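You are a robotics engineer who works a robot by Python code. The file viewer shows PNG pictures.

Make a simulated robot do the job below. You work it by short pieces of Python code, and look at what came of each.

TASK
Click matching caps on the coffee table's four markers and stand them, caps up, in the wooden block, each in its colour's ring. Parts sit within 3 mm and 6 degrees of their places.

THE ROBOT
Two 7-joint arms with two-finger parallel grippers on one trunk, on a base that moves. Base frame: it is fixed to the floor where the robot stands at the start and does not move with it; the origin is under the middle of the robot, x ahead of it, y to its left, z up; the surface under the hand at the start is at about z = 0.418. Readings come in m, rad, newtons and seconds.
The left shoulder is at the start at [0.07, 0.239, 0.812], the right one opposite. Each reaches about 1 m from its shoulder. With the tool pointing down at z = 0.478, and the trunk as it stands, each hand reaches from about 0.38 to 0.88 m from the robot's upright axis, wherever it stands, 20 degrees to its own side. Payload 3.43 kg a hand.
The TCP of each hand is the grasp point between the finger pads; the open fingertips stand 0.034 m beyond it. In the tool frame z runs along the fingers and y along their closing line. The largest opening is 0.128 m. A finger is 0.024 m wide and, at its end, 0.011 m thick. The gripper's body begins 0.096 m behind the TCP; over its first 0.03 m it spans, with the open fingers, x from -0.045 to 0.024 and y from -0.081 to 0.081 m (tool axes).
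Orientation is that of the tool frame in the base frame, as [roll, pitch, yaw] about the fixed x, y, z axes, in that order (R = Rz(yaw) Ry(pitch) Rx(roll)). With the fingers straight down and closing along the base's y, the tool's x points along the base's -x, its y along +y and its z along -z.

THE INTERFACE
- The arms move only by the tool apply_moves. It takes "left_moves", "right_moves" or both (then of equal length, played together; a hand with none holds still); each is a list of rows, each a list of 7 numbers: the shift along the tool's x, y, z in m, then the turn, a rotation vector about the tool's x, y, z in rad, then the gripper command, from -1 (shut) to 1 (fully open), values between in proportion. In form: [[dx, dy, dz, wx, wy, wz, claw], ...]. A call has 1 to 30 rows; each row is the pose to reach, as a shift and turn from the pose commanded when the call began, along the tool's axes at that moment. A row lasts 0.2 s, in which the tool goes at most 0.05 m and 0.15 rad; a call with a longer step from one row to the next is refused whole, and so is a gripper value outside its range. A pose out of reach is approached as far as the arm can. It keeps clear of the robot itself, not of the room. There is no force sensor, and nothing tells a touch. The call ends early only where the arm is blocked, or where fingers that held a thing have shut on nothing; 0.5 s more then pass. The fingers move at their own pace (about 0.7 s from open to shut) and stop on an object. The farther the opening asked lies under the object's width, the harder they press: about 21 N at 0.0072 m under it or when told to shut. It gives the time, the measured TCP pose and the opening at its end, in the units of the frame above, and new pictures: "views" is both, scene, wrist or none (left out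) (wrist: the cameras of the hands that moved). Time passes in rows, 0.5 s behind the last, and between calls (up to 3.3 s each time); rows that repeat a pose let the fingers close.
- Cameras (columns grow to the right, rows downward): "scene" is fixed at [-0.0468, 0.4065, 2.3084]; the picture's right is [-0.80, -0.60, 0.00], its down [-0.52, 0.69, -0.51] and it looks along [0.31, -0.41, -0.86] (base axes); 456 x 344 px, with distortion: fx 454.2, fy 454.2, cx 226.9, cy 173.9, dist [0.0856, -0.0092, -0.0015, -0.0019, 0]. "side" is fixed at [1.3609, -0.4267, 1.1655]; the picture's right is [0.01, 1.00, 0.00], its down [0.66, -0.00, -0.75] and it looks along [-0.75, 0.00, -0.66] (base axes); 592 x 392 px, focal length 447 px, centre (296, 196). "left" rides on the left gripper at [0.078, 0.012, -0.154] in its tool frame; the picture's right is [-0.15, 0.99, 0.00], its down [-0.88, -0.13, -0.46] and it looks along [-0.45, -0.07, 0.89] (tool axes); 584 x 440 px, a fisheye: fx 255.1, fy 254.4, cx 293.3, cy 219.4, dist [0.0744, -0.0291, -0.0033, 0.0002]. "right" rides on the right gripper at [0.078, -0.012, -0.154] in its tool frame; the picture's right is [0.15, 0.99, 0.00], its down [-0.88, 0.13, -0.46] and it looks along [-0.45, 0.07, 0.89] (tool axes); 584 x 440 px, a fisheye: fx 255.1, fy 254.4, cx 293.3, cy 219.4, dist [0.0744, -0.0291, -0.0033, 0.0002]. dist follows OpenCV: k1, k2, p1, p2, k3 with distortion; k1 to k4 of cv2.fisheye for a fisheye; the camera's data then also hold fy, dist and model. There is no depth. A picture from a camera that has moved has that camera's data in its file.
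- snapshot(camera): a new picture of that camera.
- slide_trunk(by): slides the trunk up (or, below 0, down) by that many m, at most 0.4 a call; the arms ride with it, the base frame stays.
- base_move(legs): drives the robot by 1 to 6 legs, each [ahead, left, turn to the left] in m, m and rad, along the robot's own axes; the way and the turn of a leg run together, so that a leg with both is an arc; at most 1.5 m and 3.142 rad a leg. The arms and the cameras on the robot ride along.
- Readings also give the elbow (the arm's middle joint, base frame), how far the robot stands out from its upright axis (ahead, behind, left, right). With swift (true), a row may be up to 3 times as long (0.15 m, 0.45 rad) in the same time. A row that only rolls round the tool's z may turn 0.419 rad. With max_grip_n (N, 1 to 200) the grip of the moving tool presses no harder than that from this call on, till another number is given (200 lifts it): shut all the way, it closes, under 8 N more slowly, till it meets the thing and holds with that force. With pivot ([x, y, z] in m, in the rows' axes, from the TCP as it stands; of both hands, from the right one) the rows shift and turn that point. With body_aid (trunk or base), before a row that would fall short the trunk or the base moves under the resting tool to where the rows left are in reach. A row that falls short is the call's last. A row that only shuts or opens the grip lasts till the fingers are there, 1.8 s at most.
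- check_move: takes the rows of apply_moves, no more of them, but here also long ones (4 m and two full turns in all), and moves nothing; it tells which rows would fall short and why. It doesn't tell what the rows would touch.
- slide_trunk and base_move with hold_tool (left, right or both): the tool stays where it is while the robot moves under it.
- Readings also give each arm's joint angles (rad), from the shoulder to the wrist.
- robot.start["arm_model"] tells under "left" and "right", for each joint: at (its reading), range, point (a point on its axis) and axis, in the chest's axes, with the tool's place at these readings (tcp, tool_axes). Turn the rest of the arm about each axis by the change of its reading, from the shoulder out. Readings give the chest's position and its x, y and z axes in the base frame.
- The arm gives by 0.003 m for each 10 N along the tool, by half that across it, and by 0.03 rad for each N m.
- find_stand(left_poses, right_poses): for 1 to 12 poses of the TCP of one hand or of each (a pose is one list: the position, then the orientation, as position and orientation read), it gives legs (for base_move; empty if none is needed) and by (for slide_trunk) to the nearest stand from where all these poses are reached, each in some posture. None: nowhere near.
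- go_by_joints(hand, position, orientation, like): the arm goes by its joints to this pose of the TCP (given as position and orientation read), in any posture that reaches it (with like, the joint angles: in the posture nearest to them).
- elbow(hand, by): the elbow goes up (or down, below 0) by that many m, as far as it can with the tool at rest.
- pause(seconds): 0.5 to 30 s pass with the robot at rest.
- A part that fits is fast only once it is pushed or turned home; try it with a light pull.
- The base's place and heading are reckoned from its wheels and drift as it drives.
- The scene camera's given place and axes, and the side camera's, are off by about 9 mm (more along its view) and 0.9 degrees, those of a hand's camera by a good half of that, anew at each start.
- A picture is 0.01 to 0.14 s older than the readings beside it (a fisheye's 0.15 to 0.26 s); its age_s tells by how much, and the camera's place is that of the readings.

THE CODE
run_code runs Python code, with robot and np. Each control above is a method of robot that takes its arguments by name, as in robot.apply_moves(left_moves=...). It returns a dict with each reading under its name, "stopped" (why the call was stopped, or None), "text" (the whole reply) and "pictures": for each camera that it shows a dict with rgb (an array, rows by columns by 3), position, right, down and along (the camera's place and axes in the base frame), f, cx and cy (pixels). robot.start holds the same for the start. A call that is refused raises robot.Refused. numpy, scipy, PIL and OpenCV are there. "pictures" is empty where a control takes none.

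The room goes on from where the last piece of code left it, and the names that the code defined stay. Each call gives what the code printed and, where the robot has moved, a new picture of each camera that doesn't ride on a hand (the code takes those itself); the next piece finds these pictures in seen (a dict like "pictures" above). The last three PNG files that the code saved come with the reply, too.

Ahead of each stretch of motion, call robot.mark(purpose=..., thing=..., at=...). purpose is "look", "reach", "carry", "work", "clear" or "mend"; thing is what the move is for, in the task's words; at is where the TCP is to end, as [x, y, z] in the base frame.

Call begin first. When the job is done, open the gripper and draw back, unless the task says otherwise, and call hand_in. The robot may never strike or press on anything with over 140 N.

Request:
begin()

```text
The code runs in /workdir/runs/start0.
time: 0.0
left_position: [0.5832, -0.0566, 0.7327]
left_orientation: [-3.141, -0.002, -3.141]
left_grip_width: 0.1281
left_joint angles: [1.77, 0.134, -1.422, 1.494, -1.388, 1.756, -1.749]
left_elbow: [0.4884, 0.2639, 0.9003]
right_position: [0.3734, -0.4826, 0.6918]
right_orientation: [-3.141, -0.002, -3.141]
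right_grip_width: 0.1278
right_joint angles: [0.583, 1.45, -0.117, 2.234, -1.353, 2.0, -2.389]
right_elbow: [0.1274, -0.6636, 0.7831]
trunk travel left (down, up): [-0.292, 0.648]
robot x, y, heading: [0.0012, -0.0023, -0.001]
stands out: [0.628, 0.299, 0.331, 0.745]
chest position: [0.002, -0.0023, 0.8119]
chest axes: [[1.0, 0.0, -0.0034], [0.0, 1.0, 0.0021], [0.0034, -0.0021, 1.0]]
at 0 s; pictures: scene, side
```

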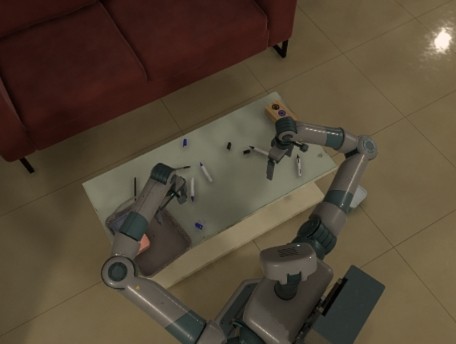

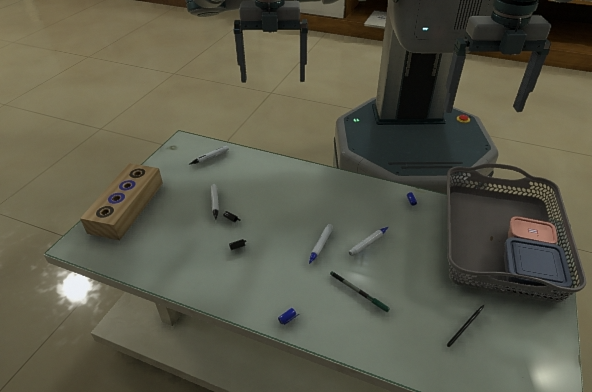

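```python
import cv2, json
from PIL import Image
print(robot.start.keys())
for k,v in robot.start.items():
    if k not in('pictures','text'): print(k,v)
def save(pic,name,s=2,box=None):
    im=pic['rgb'] if isinstance(pic,dict) else pic
    if box: im=im[box[1]:box[3],box[0]:box[2]]
    im=cv2.resize(im,None,fx=s,fy=s,interpolation=cv2.INTER_CUBIC)
    Image.fromarray(im).save(name)
P0={}
for c in ['side','scene','left','right']:
    r=robot.snapshot(camera=c)
    P0[c]=r['pictures'][c]
    print(c,{k:v for k,v in P0[c].items() if k!='rgb'})
save(P0['side'],'side.png',3)
save(P0['left'],'left.png',2)
save(P0['right'],'right.png',2)
```

```text
dict_keys(['stopped', 'text', 'time', 'left_position', 'left_orientation', 'left_grip_width', 'left_joint angles', 'left_elbow', 'right_position', 'right_orientation', 'right_grip_width', 'right_joint angles', 'right_elbow', 'trunk travel left (down, up)', 'robot x, y, heading', 'stands out', 'chest position', 'chest axes', 'pictures', 'arm_model'])
stopped None
time 0.0
left_position [0.5832, -0.0566, 0.7327]
left_orientation [-3.141, -0.002, -3.141]
left_grip_width 0.1281
left_joint angles [1.77, 0.134, -1.422, 1.494, -1.388, 1.756, -1.749]
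left_elbow [0.4884, 0.2639, 0.9003]
right_position [0.3734, -0.4826, 0.6918]
right_orientation [-3.141, -0.002, -3.141]
right_grip_width 0.1278
right_joint angles [0.583, 1.45, -0.117, 2.234, -1.353, 2.0, -2.389]
right_elbow [0.1274, -0.6636, 0.7831]
trunk travel left (down, up) [-0.292, 0.648]
robot x, y, heading [0.0012, -0.0023, -0.001]
stands out [0.628, 0.299, 0.331, 0.745]
chest position [0.002, -0.0023, 0.8119]
chest axes [[1.0, 0.0, -0.0034], [0.0, 1.0, 0.0021], [0.0034, -0.0021, 1.0]]
arm_model {'left': {'at': [1.76907, 0.13404, -1.42175, 1.49487, -1.38719, 1.75632, -1.74882], 'range': [[-1.15192, 2.96706], [-0.40143, 2.56563], [-2.56563, 2.56563], [0.03491, 2.51327], [-2.86234, 2.86234], [-2.00713, 2.00713], [-3.00197, 3.00197]], 'point': [[0.0672, 0.165, 0.0002], [0.0672, 0.2411, 0.0001], [0.192, 0.2584, 0.0256], [0.4865, 0.2666, 0.0907], [0.5365, 0.1693, 0.117], [0.5761, -0.052, 0.1601], [0.5764, -0.0522, 0.1052]], 'axis': [[0.0, -1.0, 0.0021], [-0.2002, 0.002, 0.9797], [-0.971, -0.1341, -0.1982], [0.2175, -0.1492, -0.9646], [-0.1731, 0.9667, -0.1886], [0.9841, 0.1773, 0.0051], [-0.0058, 0.0032, 1.0]], 'slides': [False, False, False, False, False, False, False], 'tcp': [0.5775, -0.0528, -0.0758], 'tool_axes': [[-1.0, -0.0002, -0.0058], [-0.0002, 1.0, -0.0032], [0.0058, -0.0032, -1.0]]}, 'right': {'at': [0.58346, 1.45072, -0.11694, 2.23385, -1.35333, 1.99997, -2.38936], 'range': [[-1.15192, 2.96706], [-0.40143, 2.56563], [-2.56563, 2.56563], [0.03491, 2.51327], [-2.86234, 2.86234], [-2.00713, 2.00713], [-3.00197, 3.00197]], 'point': [[0.0672, -0.1616, 0.0009], [0.0672, -0.2377, 0.0011], [0.0758, -0.3654, -0.0115], [0.1247, -0.6627, -0.0259], [0.2156, -0.6208, 0.0256], [0.367, -0.4782, 0.1212], [0.3673, -0.4784, 0.0662]], 'axis': [[0.0, -1.0, 0.0021], [-0.8327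, -0.0011, -0.5537], [0.0663, -0.993, -0.0976], [-0.4489, -0.1171, 0.8859], [0.6615, 0.6229, 0.4175], [-0.6834, 0.73, -0.0063], [0.0055, -0.0035, -1.0]], 'slides': [False, False, False, False, False, False, False], 'tcp': [0.3683, -0.4791, -0.1148], 'tool_axes': [[-1.0, -0.0003, -0.0055], [-0.0003, 1.0, -0.0035], [0.0055, -0.0035, -1.0]]}}
side {'position': array([ 1.3609, -0.4267,  1.1655]), 'right': array([0.0054, 1.    , 0.    ]), 'down': array([ 0.661 , -0.0036, -0.7504]), 'along': array([-0.7504,  0.0041, -0.661 ]), 'f': 446.8, 'cx': 296.0, 'cy': 196.0, 'age_s': 0.032}
scene {'position': array([-0.0468,  0.4065,  2.3084]), 'right': array([-0.8008, -0.5989,  0.    ]), 'down': array([-0.5153,  0.6891, -0.5096]), 'along': array([ 0.3052, -0.4081, -0.8604]), 'f': 454.2, 'cx': 226.9, 'cy': 173.9, 'fy': 454.2, 'dist': array([ 0.0856, -0.0092, -0.0015, -0.0019,  0.    ]), 'model': 'radial', 'age_s': 0.035}
left {'position': array([ 0.5047, -0.044 ,  0.8858]), 'right': array([0.1464, 0.9893, 0.0027]), 'down': array([ 0.8798, -0.1315,  0.4569]), 'along': array([ 0.4523, -0.0646, -0.8895]), 'f': 255.1, 'cx': 293.3, 'cy': 219.4, 'fy': 254.4, 'dist': array([ 0.0744, -0.0291, -0.0033,  0.0002]), 'model': 'fisheye', 'age_s': 0.196}
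right {'position': array([ 0.295 , -0.4934,  0.8473]), 'right': array([-0.1472,  0.9891,  0.0013]), 'down': array([0.8807, 0.1305, 0.4553]), 'along': array([ 0.4502,  0.0682, -0.8903]), 'f': 255.1, 'cx': 293.3, 'cy': 219.4, 'fy': 254.4, 'dist': array([ 0.0744, -0.0291, -0.0033,  0.0002]), 'model': 'fisheye', 'age_s': 0.214}
at 0 s; pictures: side.png, left.png, right.png
```

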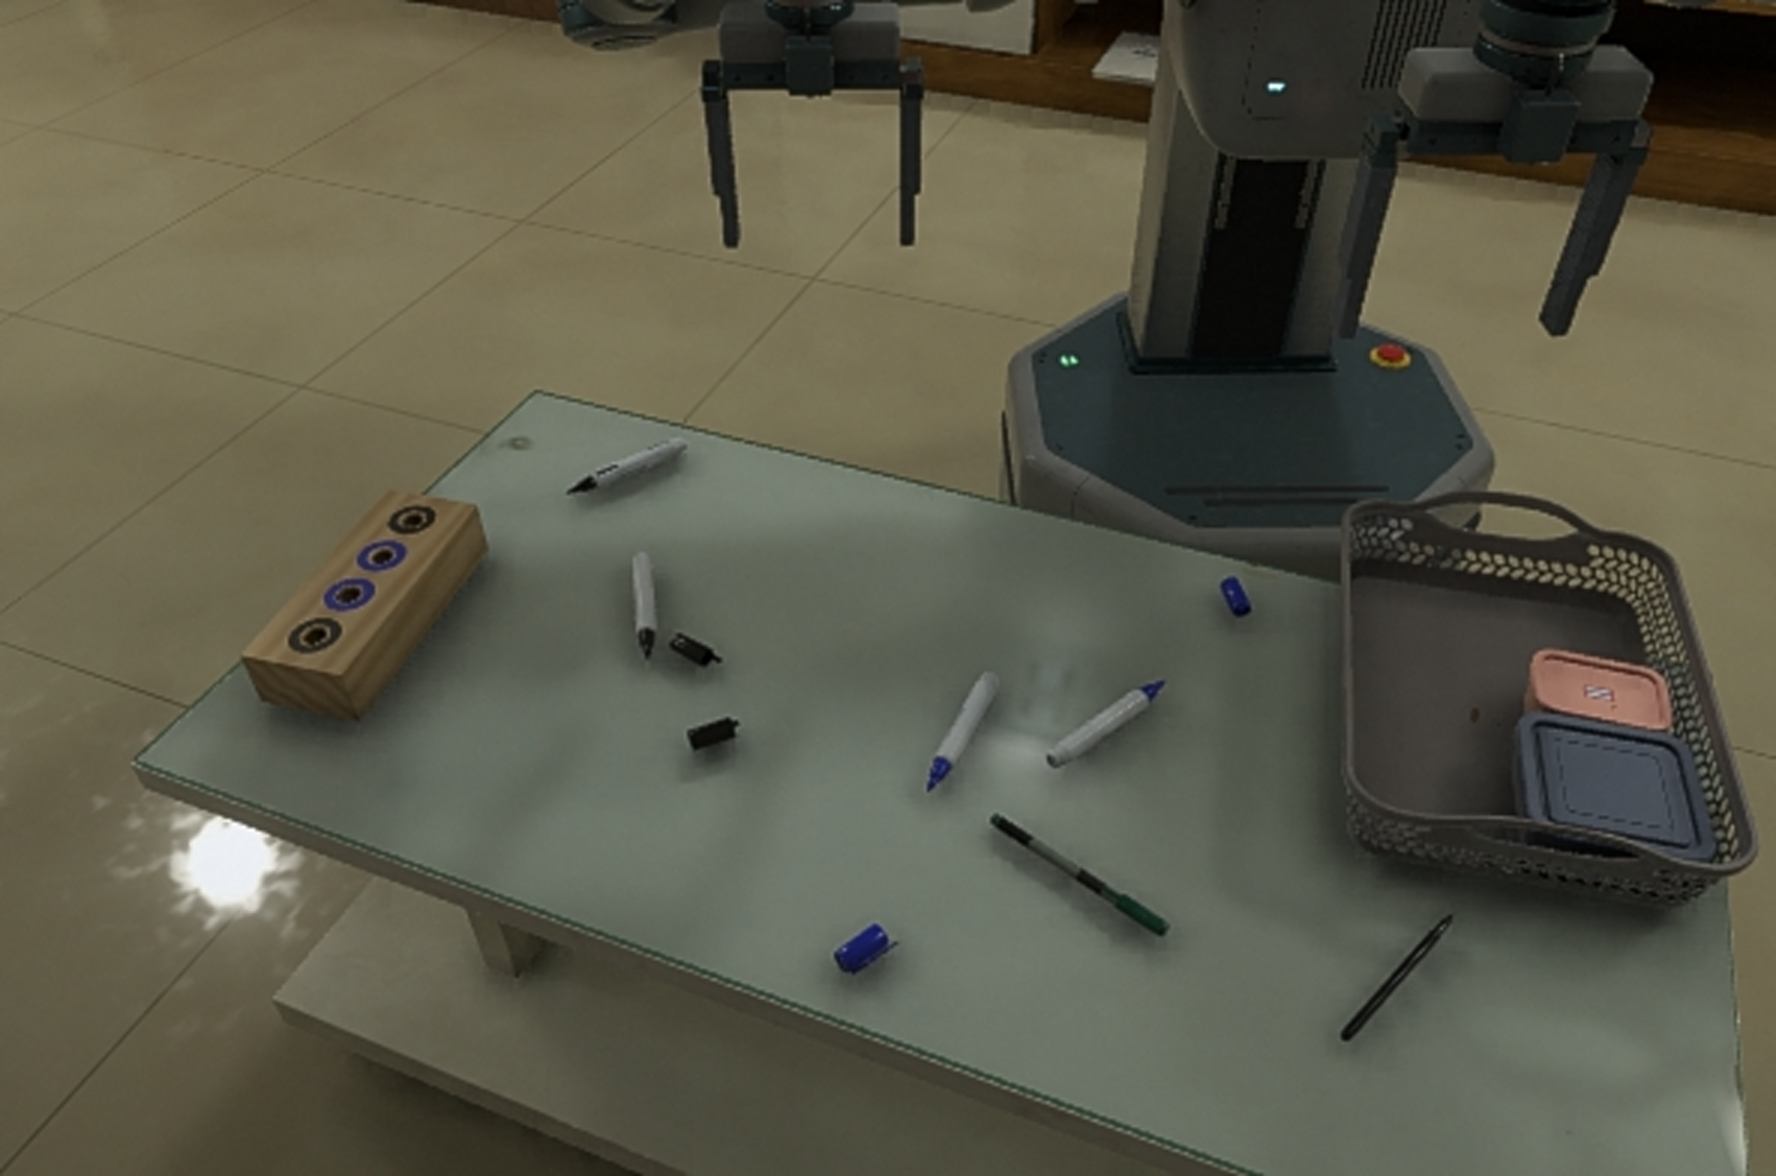

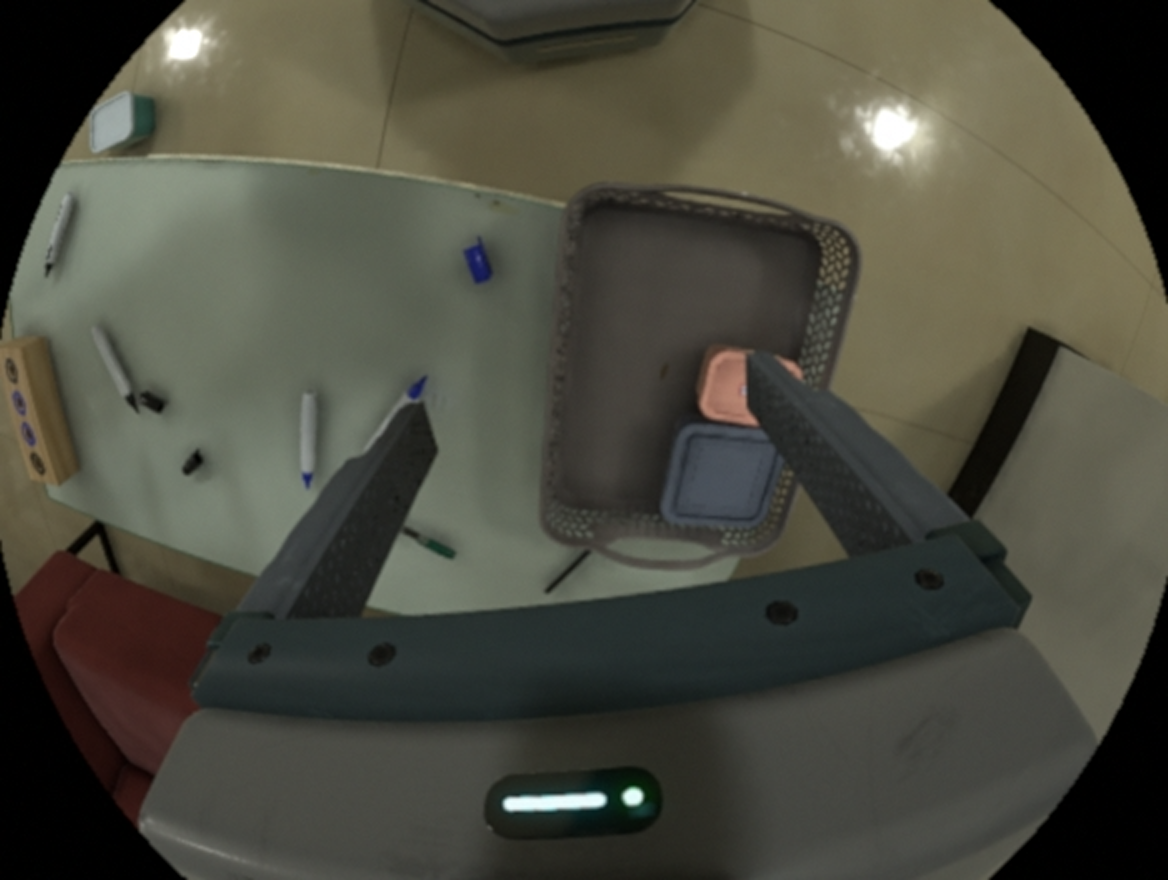

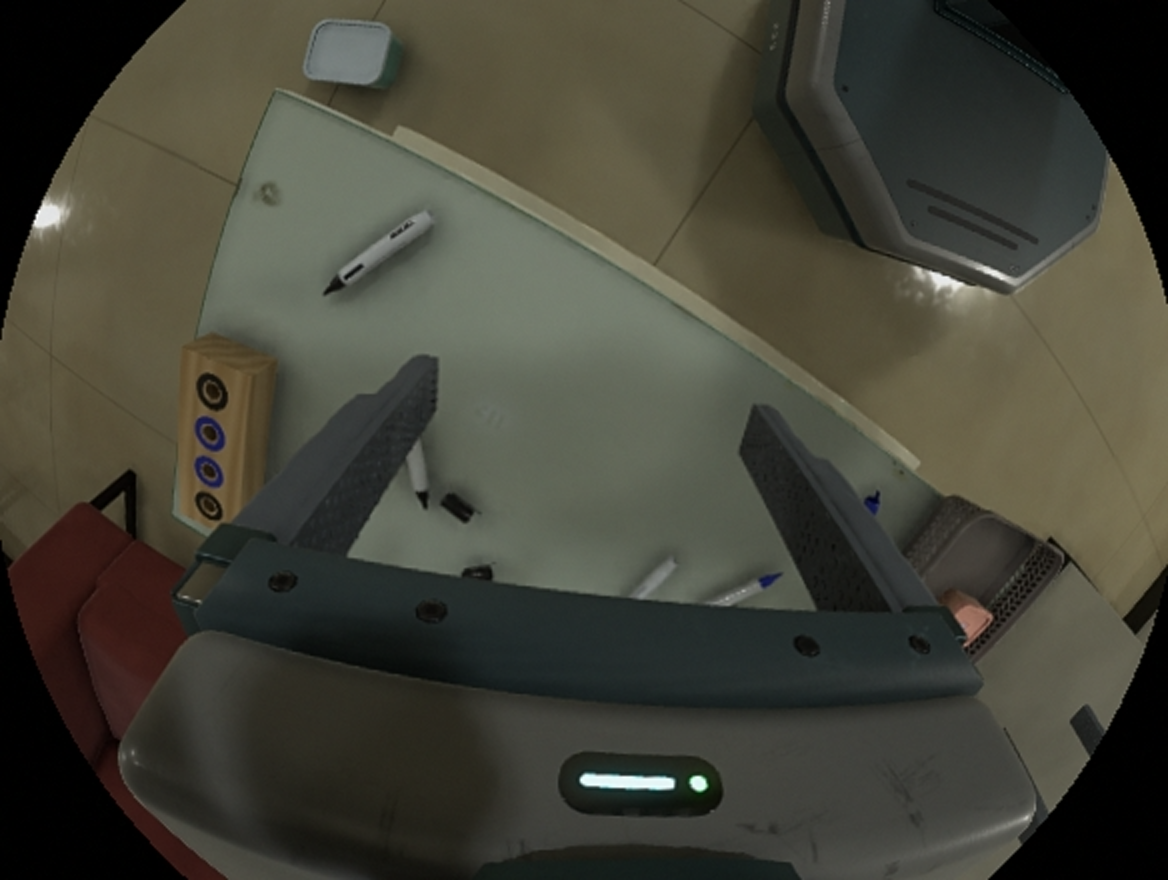

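```python
from scipy.spatial.transform import Rotation as Rot
def camR(p): 
    M=np.array([p['right'],p['down'],p['along']],float).T
    u,s,vt=np.linalg.svd(M); return u@vt
def Kof(p): return np.array([[p['f'],0,p['cx']],[0,p.get('fy',p['f']),p['cy']],[0,0,1.]])
def unproj(p,uv):
    uv=np.array(uv,float).reshape(-1,2)
    K=Kof(p); m=p.get('model')
    xy=(uv-K[:2,2])/np.array([K[0,0],K[1,1]])
    if m=='fisheye':
        k=p['dist']; td=np.linalg.norm(xy,axis=1); t=td.copy()
        for _ in range(20):
            f=t*(1+k[0]*t**2+k[1]*t**4+k[2]*t**6+k[3]*t**8)-td
            df=1+3*k[0]*t**2+5*k[1]*t**4+7*k[2]*t**6+9*k[3]*t**8
            t-=f/df
        d=np.c_[xy/np.maximum(td,1e-9)[:,None]*np.sin(t)[:,None],np.cos(t)]
    else:
        if m=='radial': xy=cv2.undistortPoints(uv.reshape(-1,1,2),K,np.array(p['dist'])).reshape(-1,2)
        d=np.c_[xy,np.ones(len(xy))]; d/=np.linalg.norm(d,axis=1)[:,None]
    return d
def projc(p,X):
    X=np.array(X,float).reshape(-1,3); K=Kof(p); m=p.get('model')
    if m=='fisheye':
        k=p['dist']; r=np.linalg.norm(X[:,:2],axis=1); t=np.arctan2(r,X[:,2])
        td=t*(1+k[0]*t**2+k[1]*t**4+k[2]*t**6+k[3]*t**8)
        xy=X[:,:2]/np.maximum(r,1e-12)[:,None]*td[:,None]
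    else:
        xy=X[:,:2]/X[:,2:]
        if m=='radial':
            k1,k2,p1,p2,k3=p['dist']; x,y=xy.T; r2=x*x+y*y; q=1+k1*r2+k2*r2**2+k3*r2**3
            xy=np.c_[x*q+2*p1*x*y+p2*(r2+2*x*x),y*q+p1*(r2+2*y*y)+2*p2*x*y]
    return xy*np.array([K[0,0],K[1,1]])+K[:2,2]
def ray(p,uv): return unproj(p,uv)@camR(p).T
def proj(p,X): return projc(p,(np.array(X,float).reshape(-1,3)-p['position'])@camR(p))
def onz(p,uv,z):
    d=ray(p,uv); return p['position']+d*((z-p['position'][2])/d[:,2])[:,None]
def tri(obs):
    A=np.zeros((3,3));b=np.zeros(3)
    for p,uv in obs:
        d=ray(p,uv)[0]; M=np.eye(3)-np.outer(d,d); A+=M;b+=M@p['position']
    X=np.linalg.solve(A,b)
    return X,[np.round(proj(p,X)[0]-uv,1) for p,uv in obs]
def crop(pic,box,s,gam=0.7,grid=10):
    im=pic['rgb'][box[1]:box[3],box[0]:box[2]].astype(float)/255
    im=(np.clip(im**gam*1.1,0,1)*255).astype(np.uint8)
    im=cv2.resize(im,None,fx=s,fy=s,interpolation=cv2.INTER_CUBIC)
    if grid:
        for u in range((box[0]//grid+1)*grid,box[2],grid):
            x=int((u-box[0]+.5)*s); cv2.line(im,(x,0),(x,8),(255,255,0),1); cv2.putText(im,str(u),(x-12,20),0,0.4,(255,255,0),1)
            for v in range((box[1]//grid+1)*grid,box[3],grid):
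                y=int((v-box[1]+.5)*s); cv2.circle(im,(x,y),1,(255,0,0),-1)
        for v in range((box[1]//grid+1)*grid,box[3],grid):
            y=int((v-box[1]+.5)*s); cv2.line(im,(0,y),(8,y),(255,255,0),1); cv2.putText(im,str(v),(10,y+4),0,0.4,(255,255,0),1)
    return im
def out(im,name): Image.fromarray(im).save(name)
np.set_printoptions(precision=4,suppress=True,linewidth=160)
out(crop(P0['side'],(70,130,260,265),8),'a.png')
out(crop(P0['side'],(265,180,430,335),8),'b.png')
out(crop(P0['right'],(75,85,265,300),6),'c.png')
```

```text
at 0 s; pictures: a.png, b.png, c.png
```

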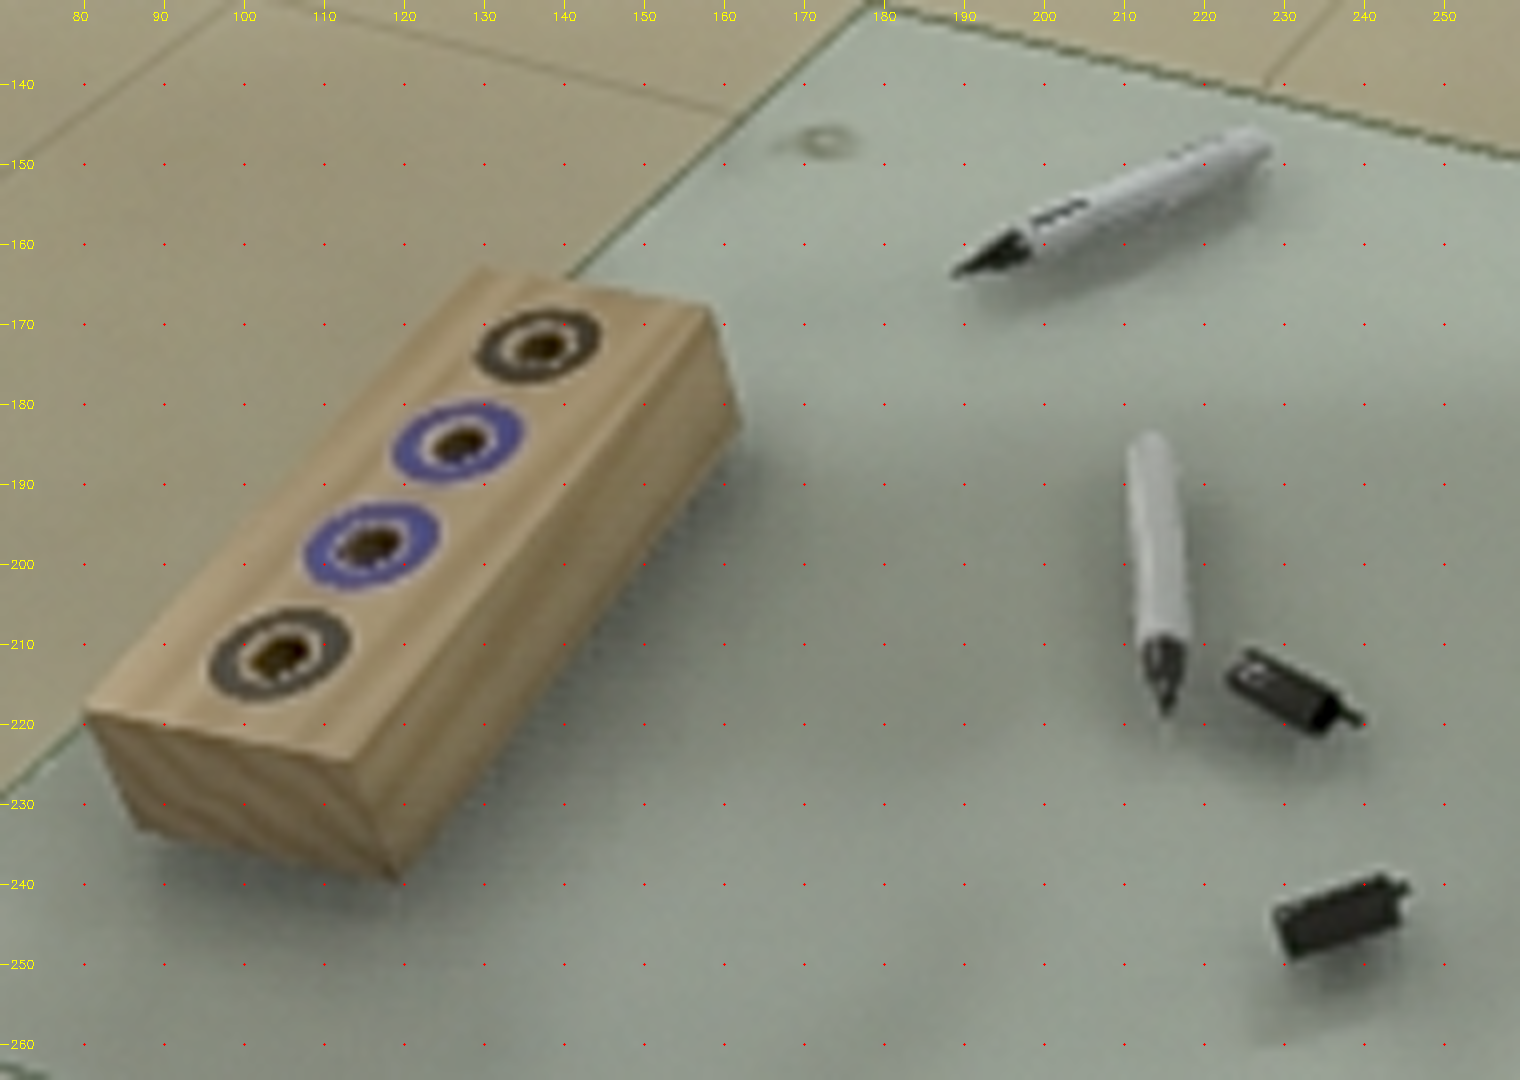

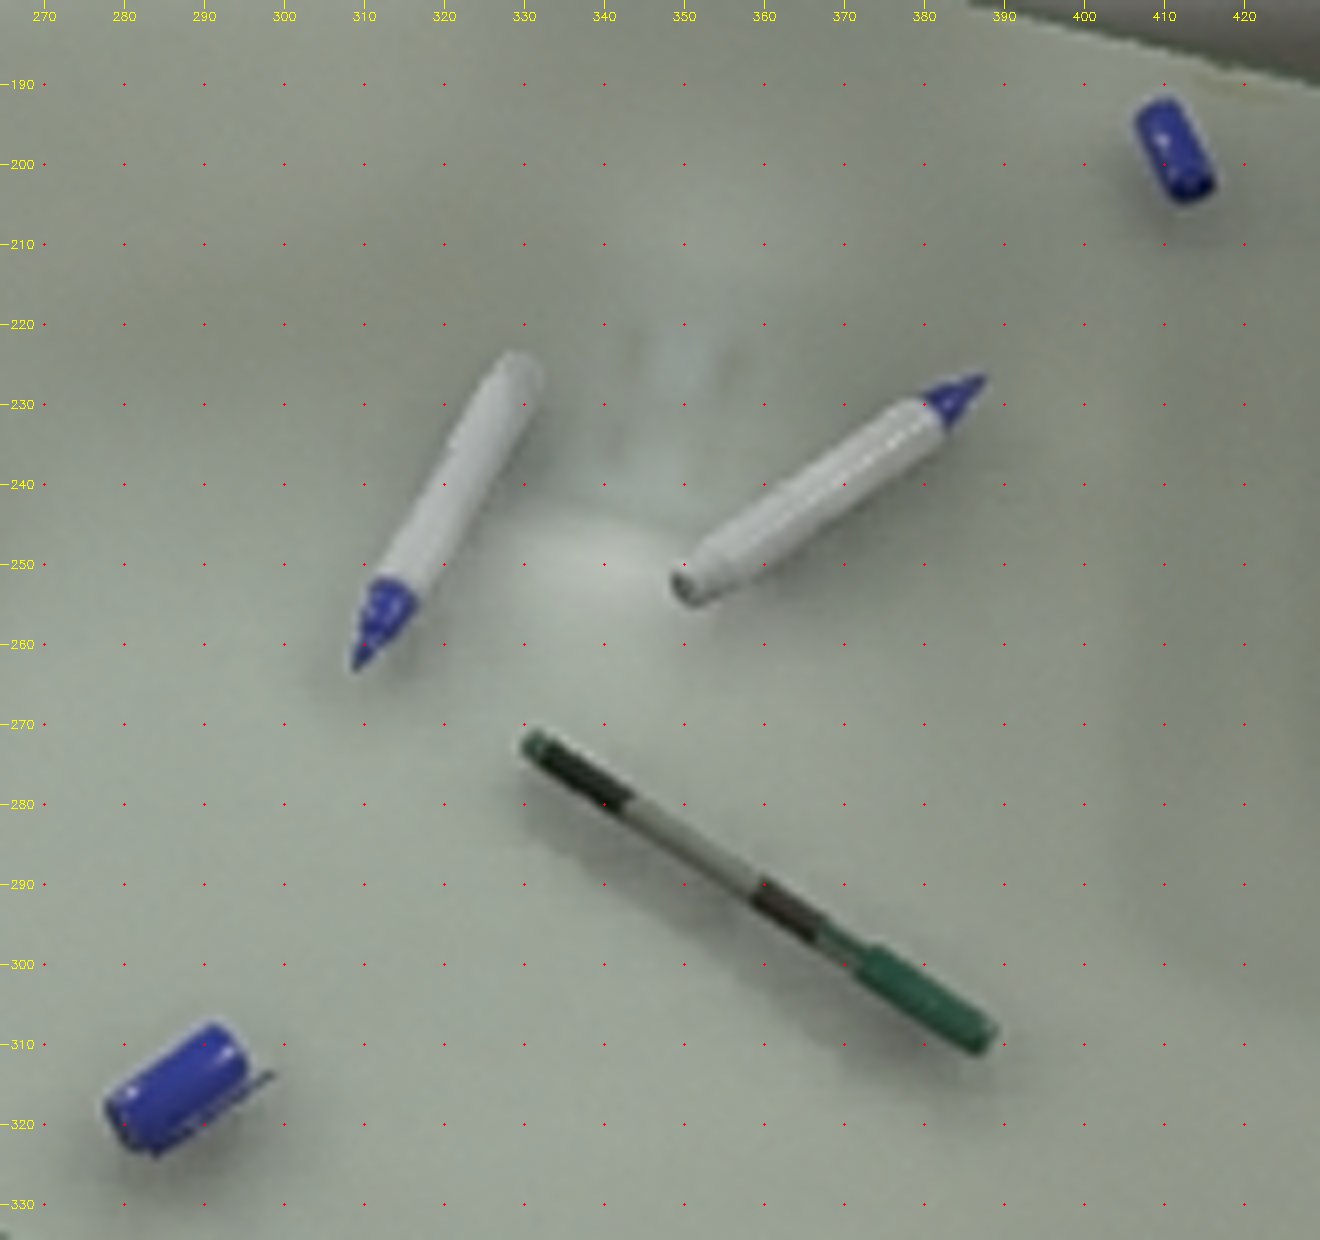

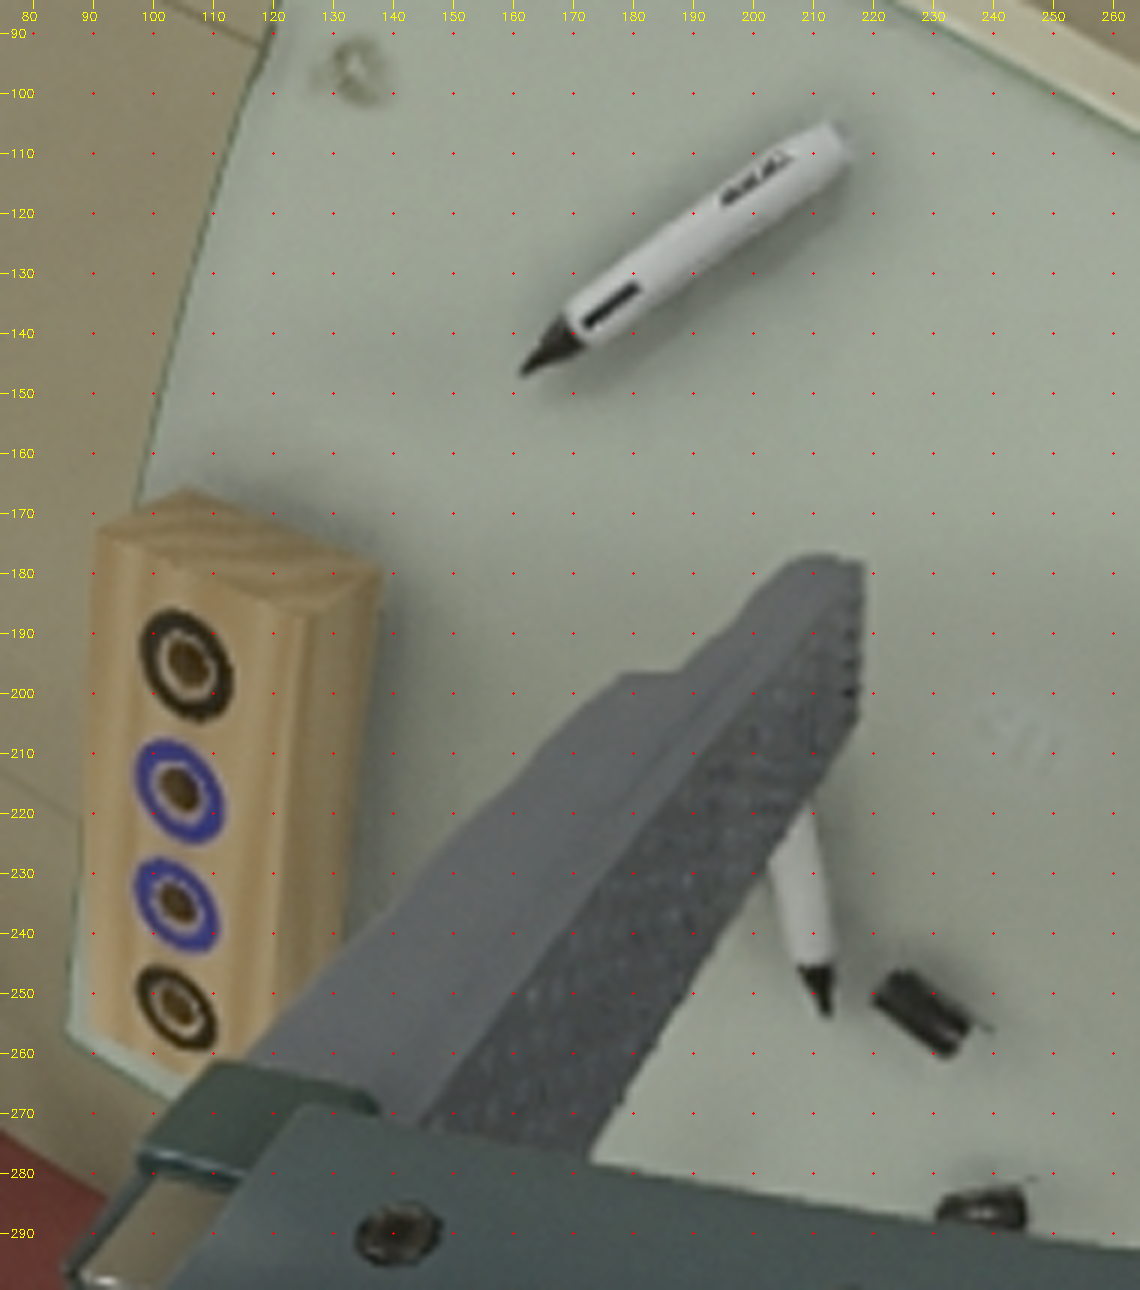

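```python
out(crop(P0['left'],(0,70,260,290),6),'a.png')
out(crop(P0['side'],(220,0,570,125),5),'b.png')
out(crop(P0['scene'],(70,80,350,270),6),'c.png')
```

```text
at 0 s; pictures: a.png, b.png, c.png
```

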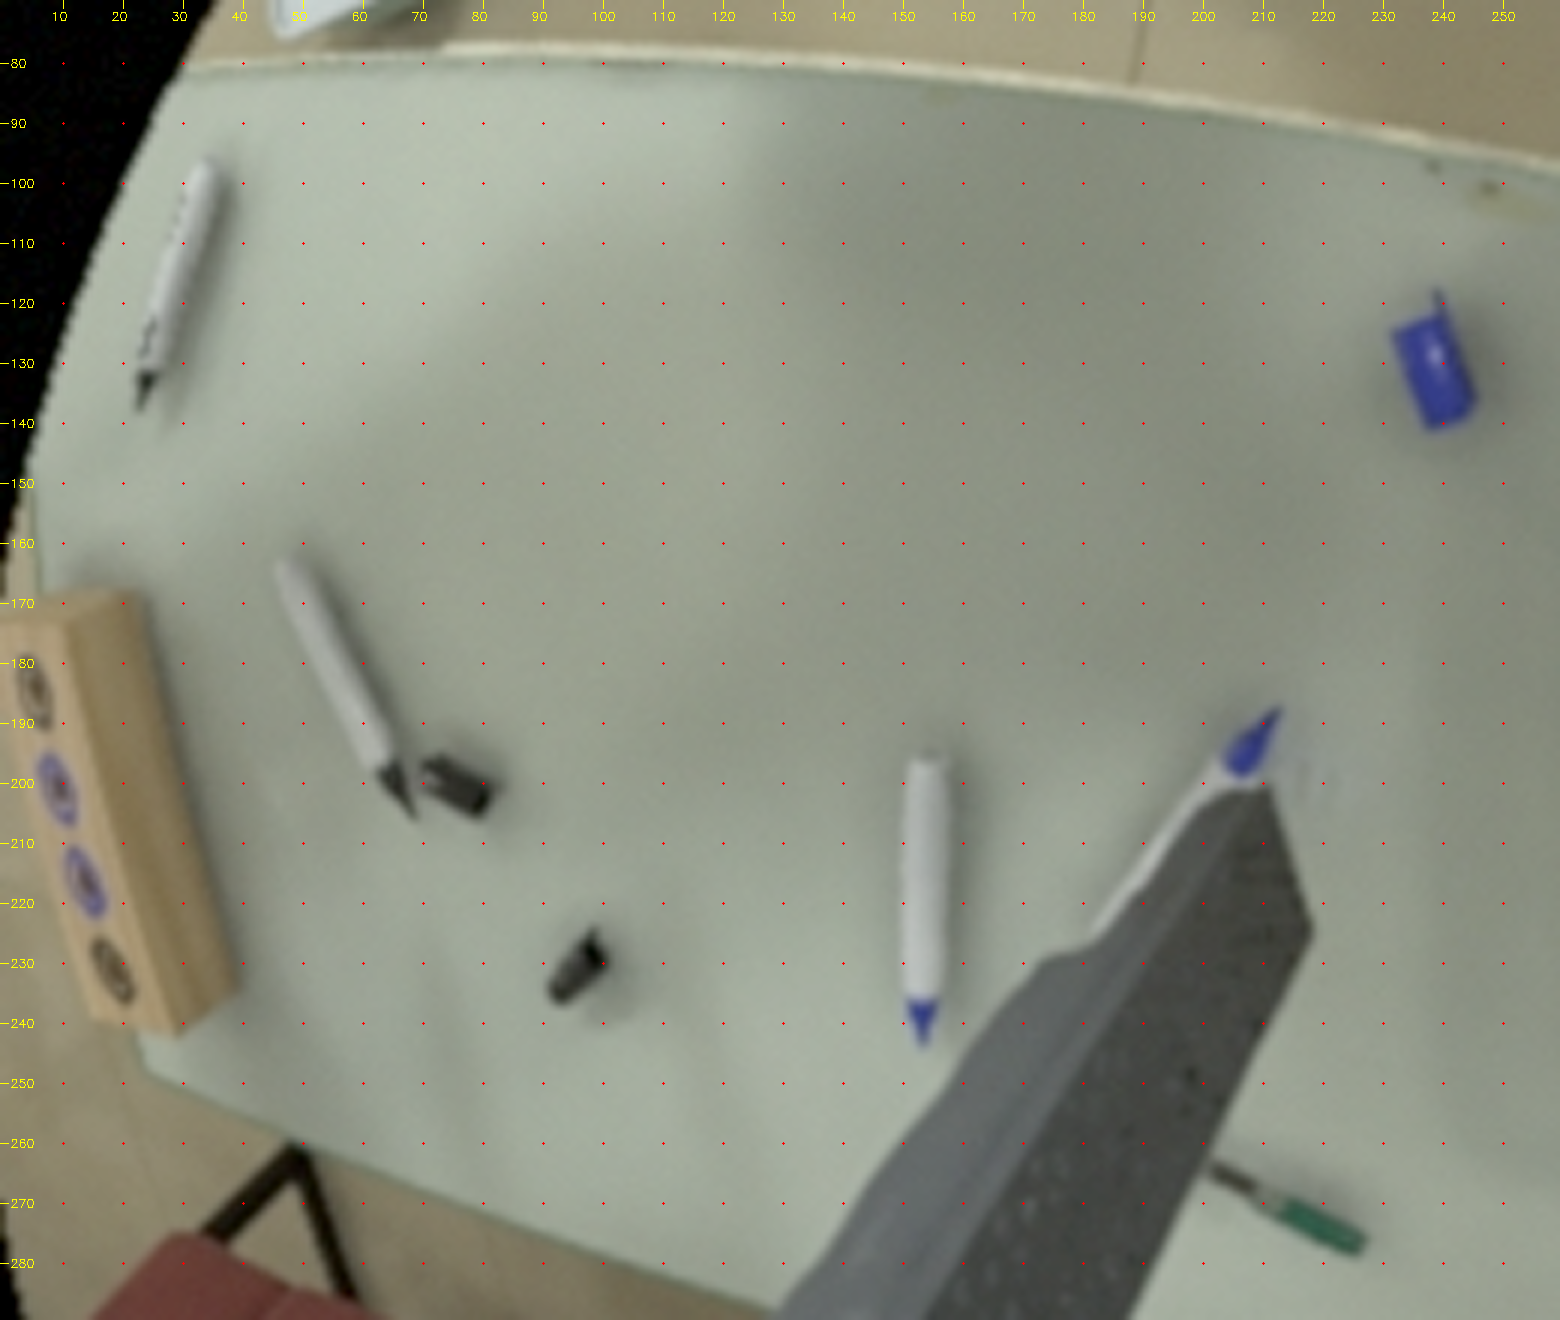

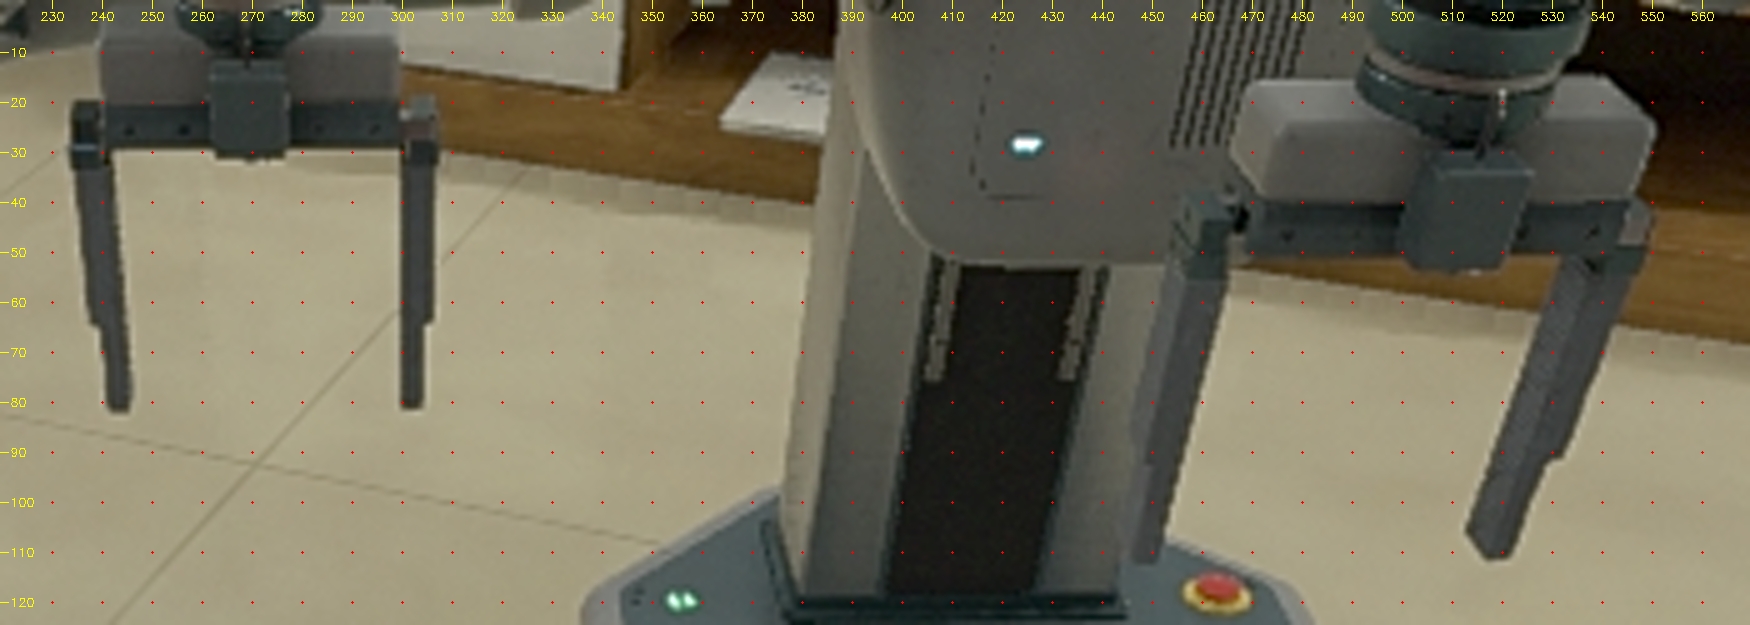

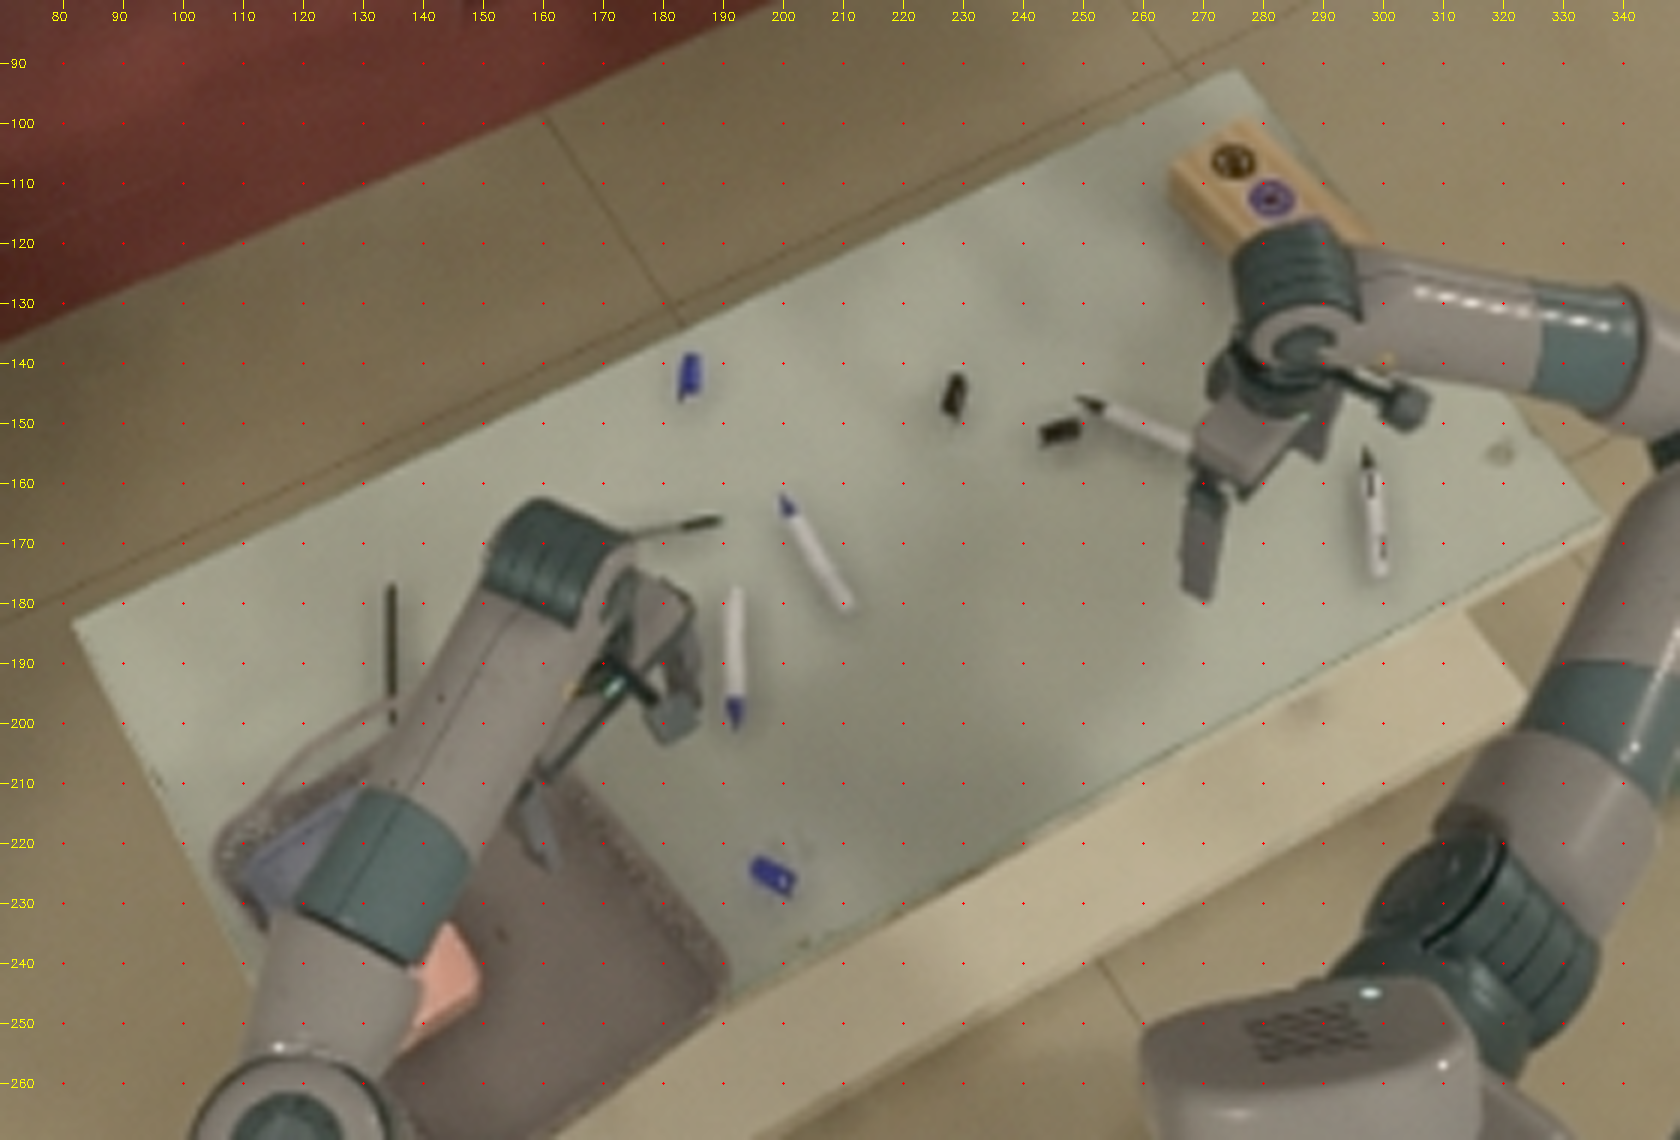

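```python
def poseof(r,h): return np.array(r[h+'_position'],float),Rot.from_euler('xyz',r[h+'_orientation']).as_matrix()
r=robot.snapshot(camera='right'); print(r.keys()); print(r['text'])
print(np.abs(r['pictures']['right']['rgb'].astype(int)-P0['right']['rgb']).mean())
def mark_pts(im,box,s,uvs,col=(0,255,0)):
    for u,v in uvs:
        cv2.drawMarker(im,(int(round((u-box[0]+.5)*s)),int(round((v-box[1]+.5)*s))),col,cv2.MARKER_CROSS,9,1)
    return im
for h,n in(('left','a.png'),('right','b.png')):
    p,R=poseof(robot.start,h); w=robot.start[h+'_grip_width']/2
    pts=np.array([[x,sg*y,0.034] for x in(-.012,.012) for y in (w,w+.011) for sg in(-1,1)])
    box=(180,160,420,310)
    out(mark_pts(crop(P0[h],box,7),box,7,proj(P0[h],p+pts@R.T)),n)
    print(h,(P0[h]['position']-p)@R, R.T@camR(P0[h]))
box=(220,0,570,125); im=crop(P0['side'],box,5)
for h in('left','right'):
    p,R=poseof(robot.start,h); w=robot.start[h+'_grip_width']/2
    pts=np.array([[x,sg*y,0.034] for x in(-.012,.012) for y in (w,w+.011) for sg in(-1,1)])
    mark_pts(im,box,5,proj(P0['side'],p+pts@R.T))
out(im,'c.png')
```

```text
dict_keys(['stopped', 'text', 'taken', 'pictures'])
taken
3.232099678289747
left [ 0.0788  0.0126 -0.153 ] [[-0.147  -0.8788 -0.454 ]
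 [ 0.9891 -0.1323 -0.0643]
 [-0.0036 -0.4586  0.8887]]
right [ 0.0787 -0.0108 -0.1553] [[ 0.1466 -0.8799 -0.452 ]
 [ 0.9892  0.1297  0.0684]
 [-0.0016 -0.4572  0.8894]]
at 0 s; pictures: a.png, b.png, c.png
```

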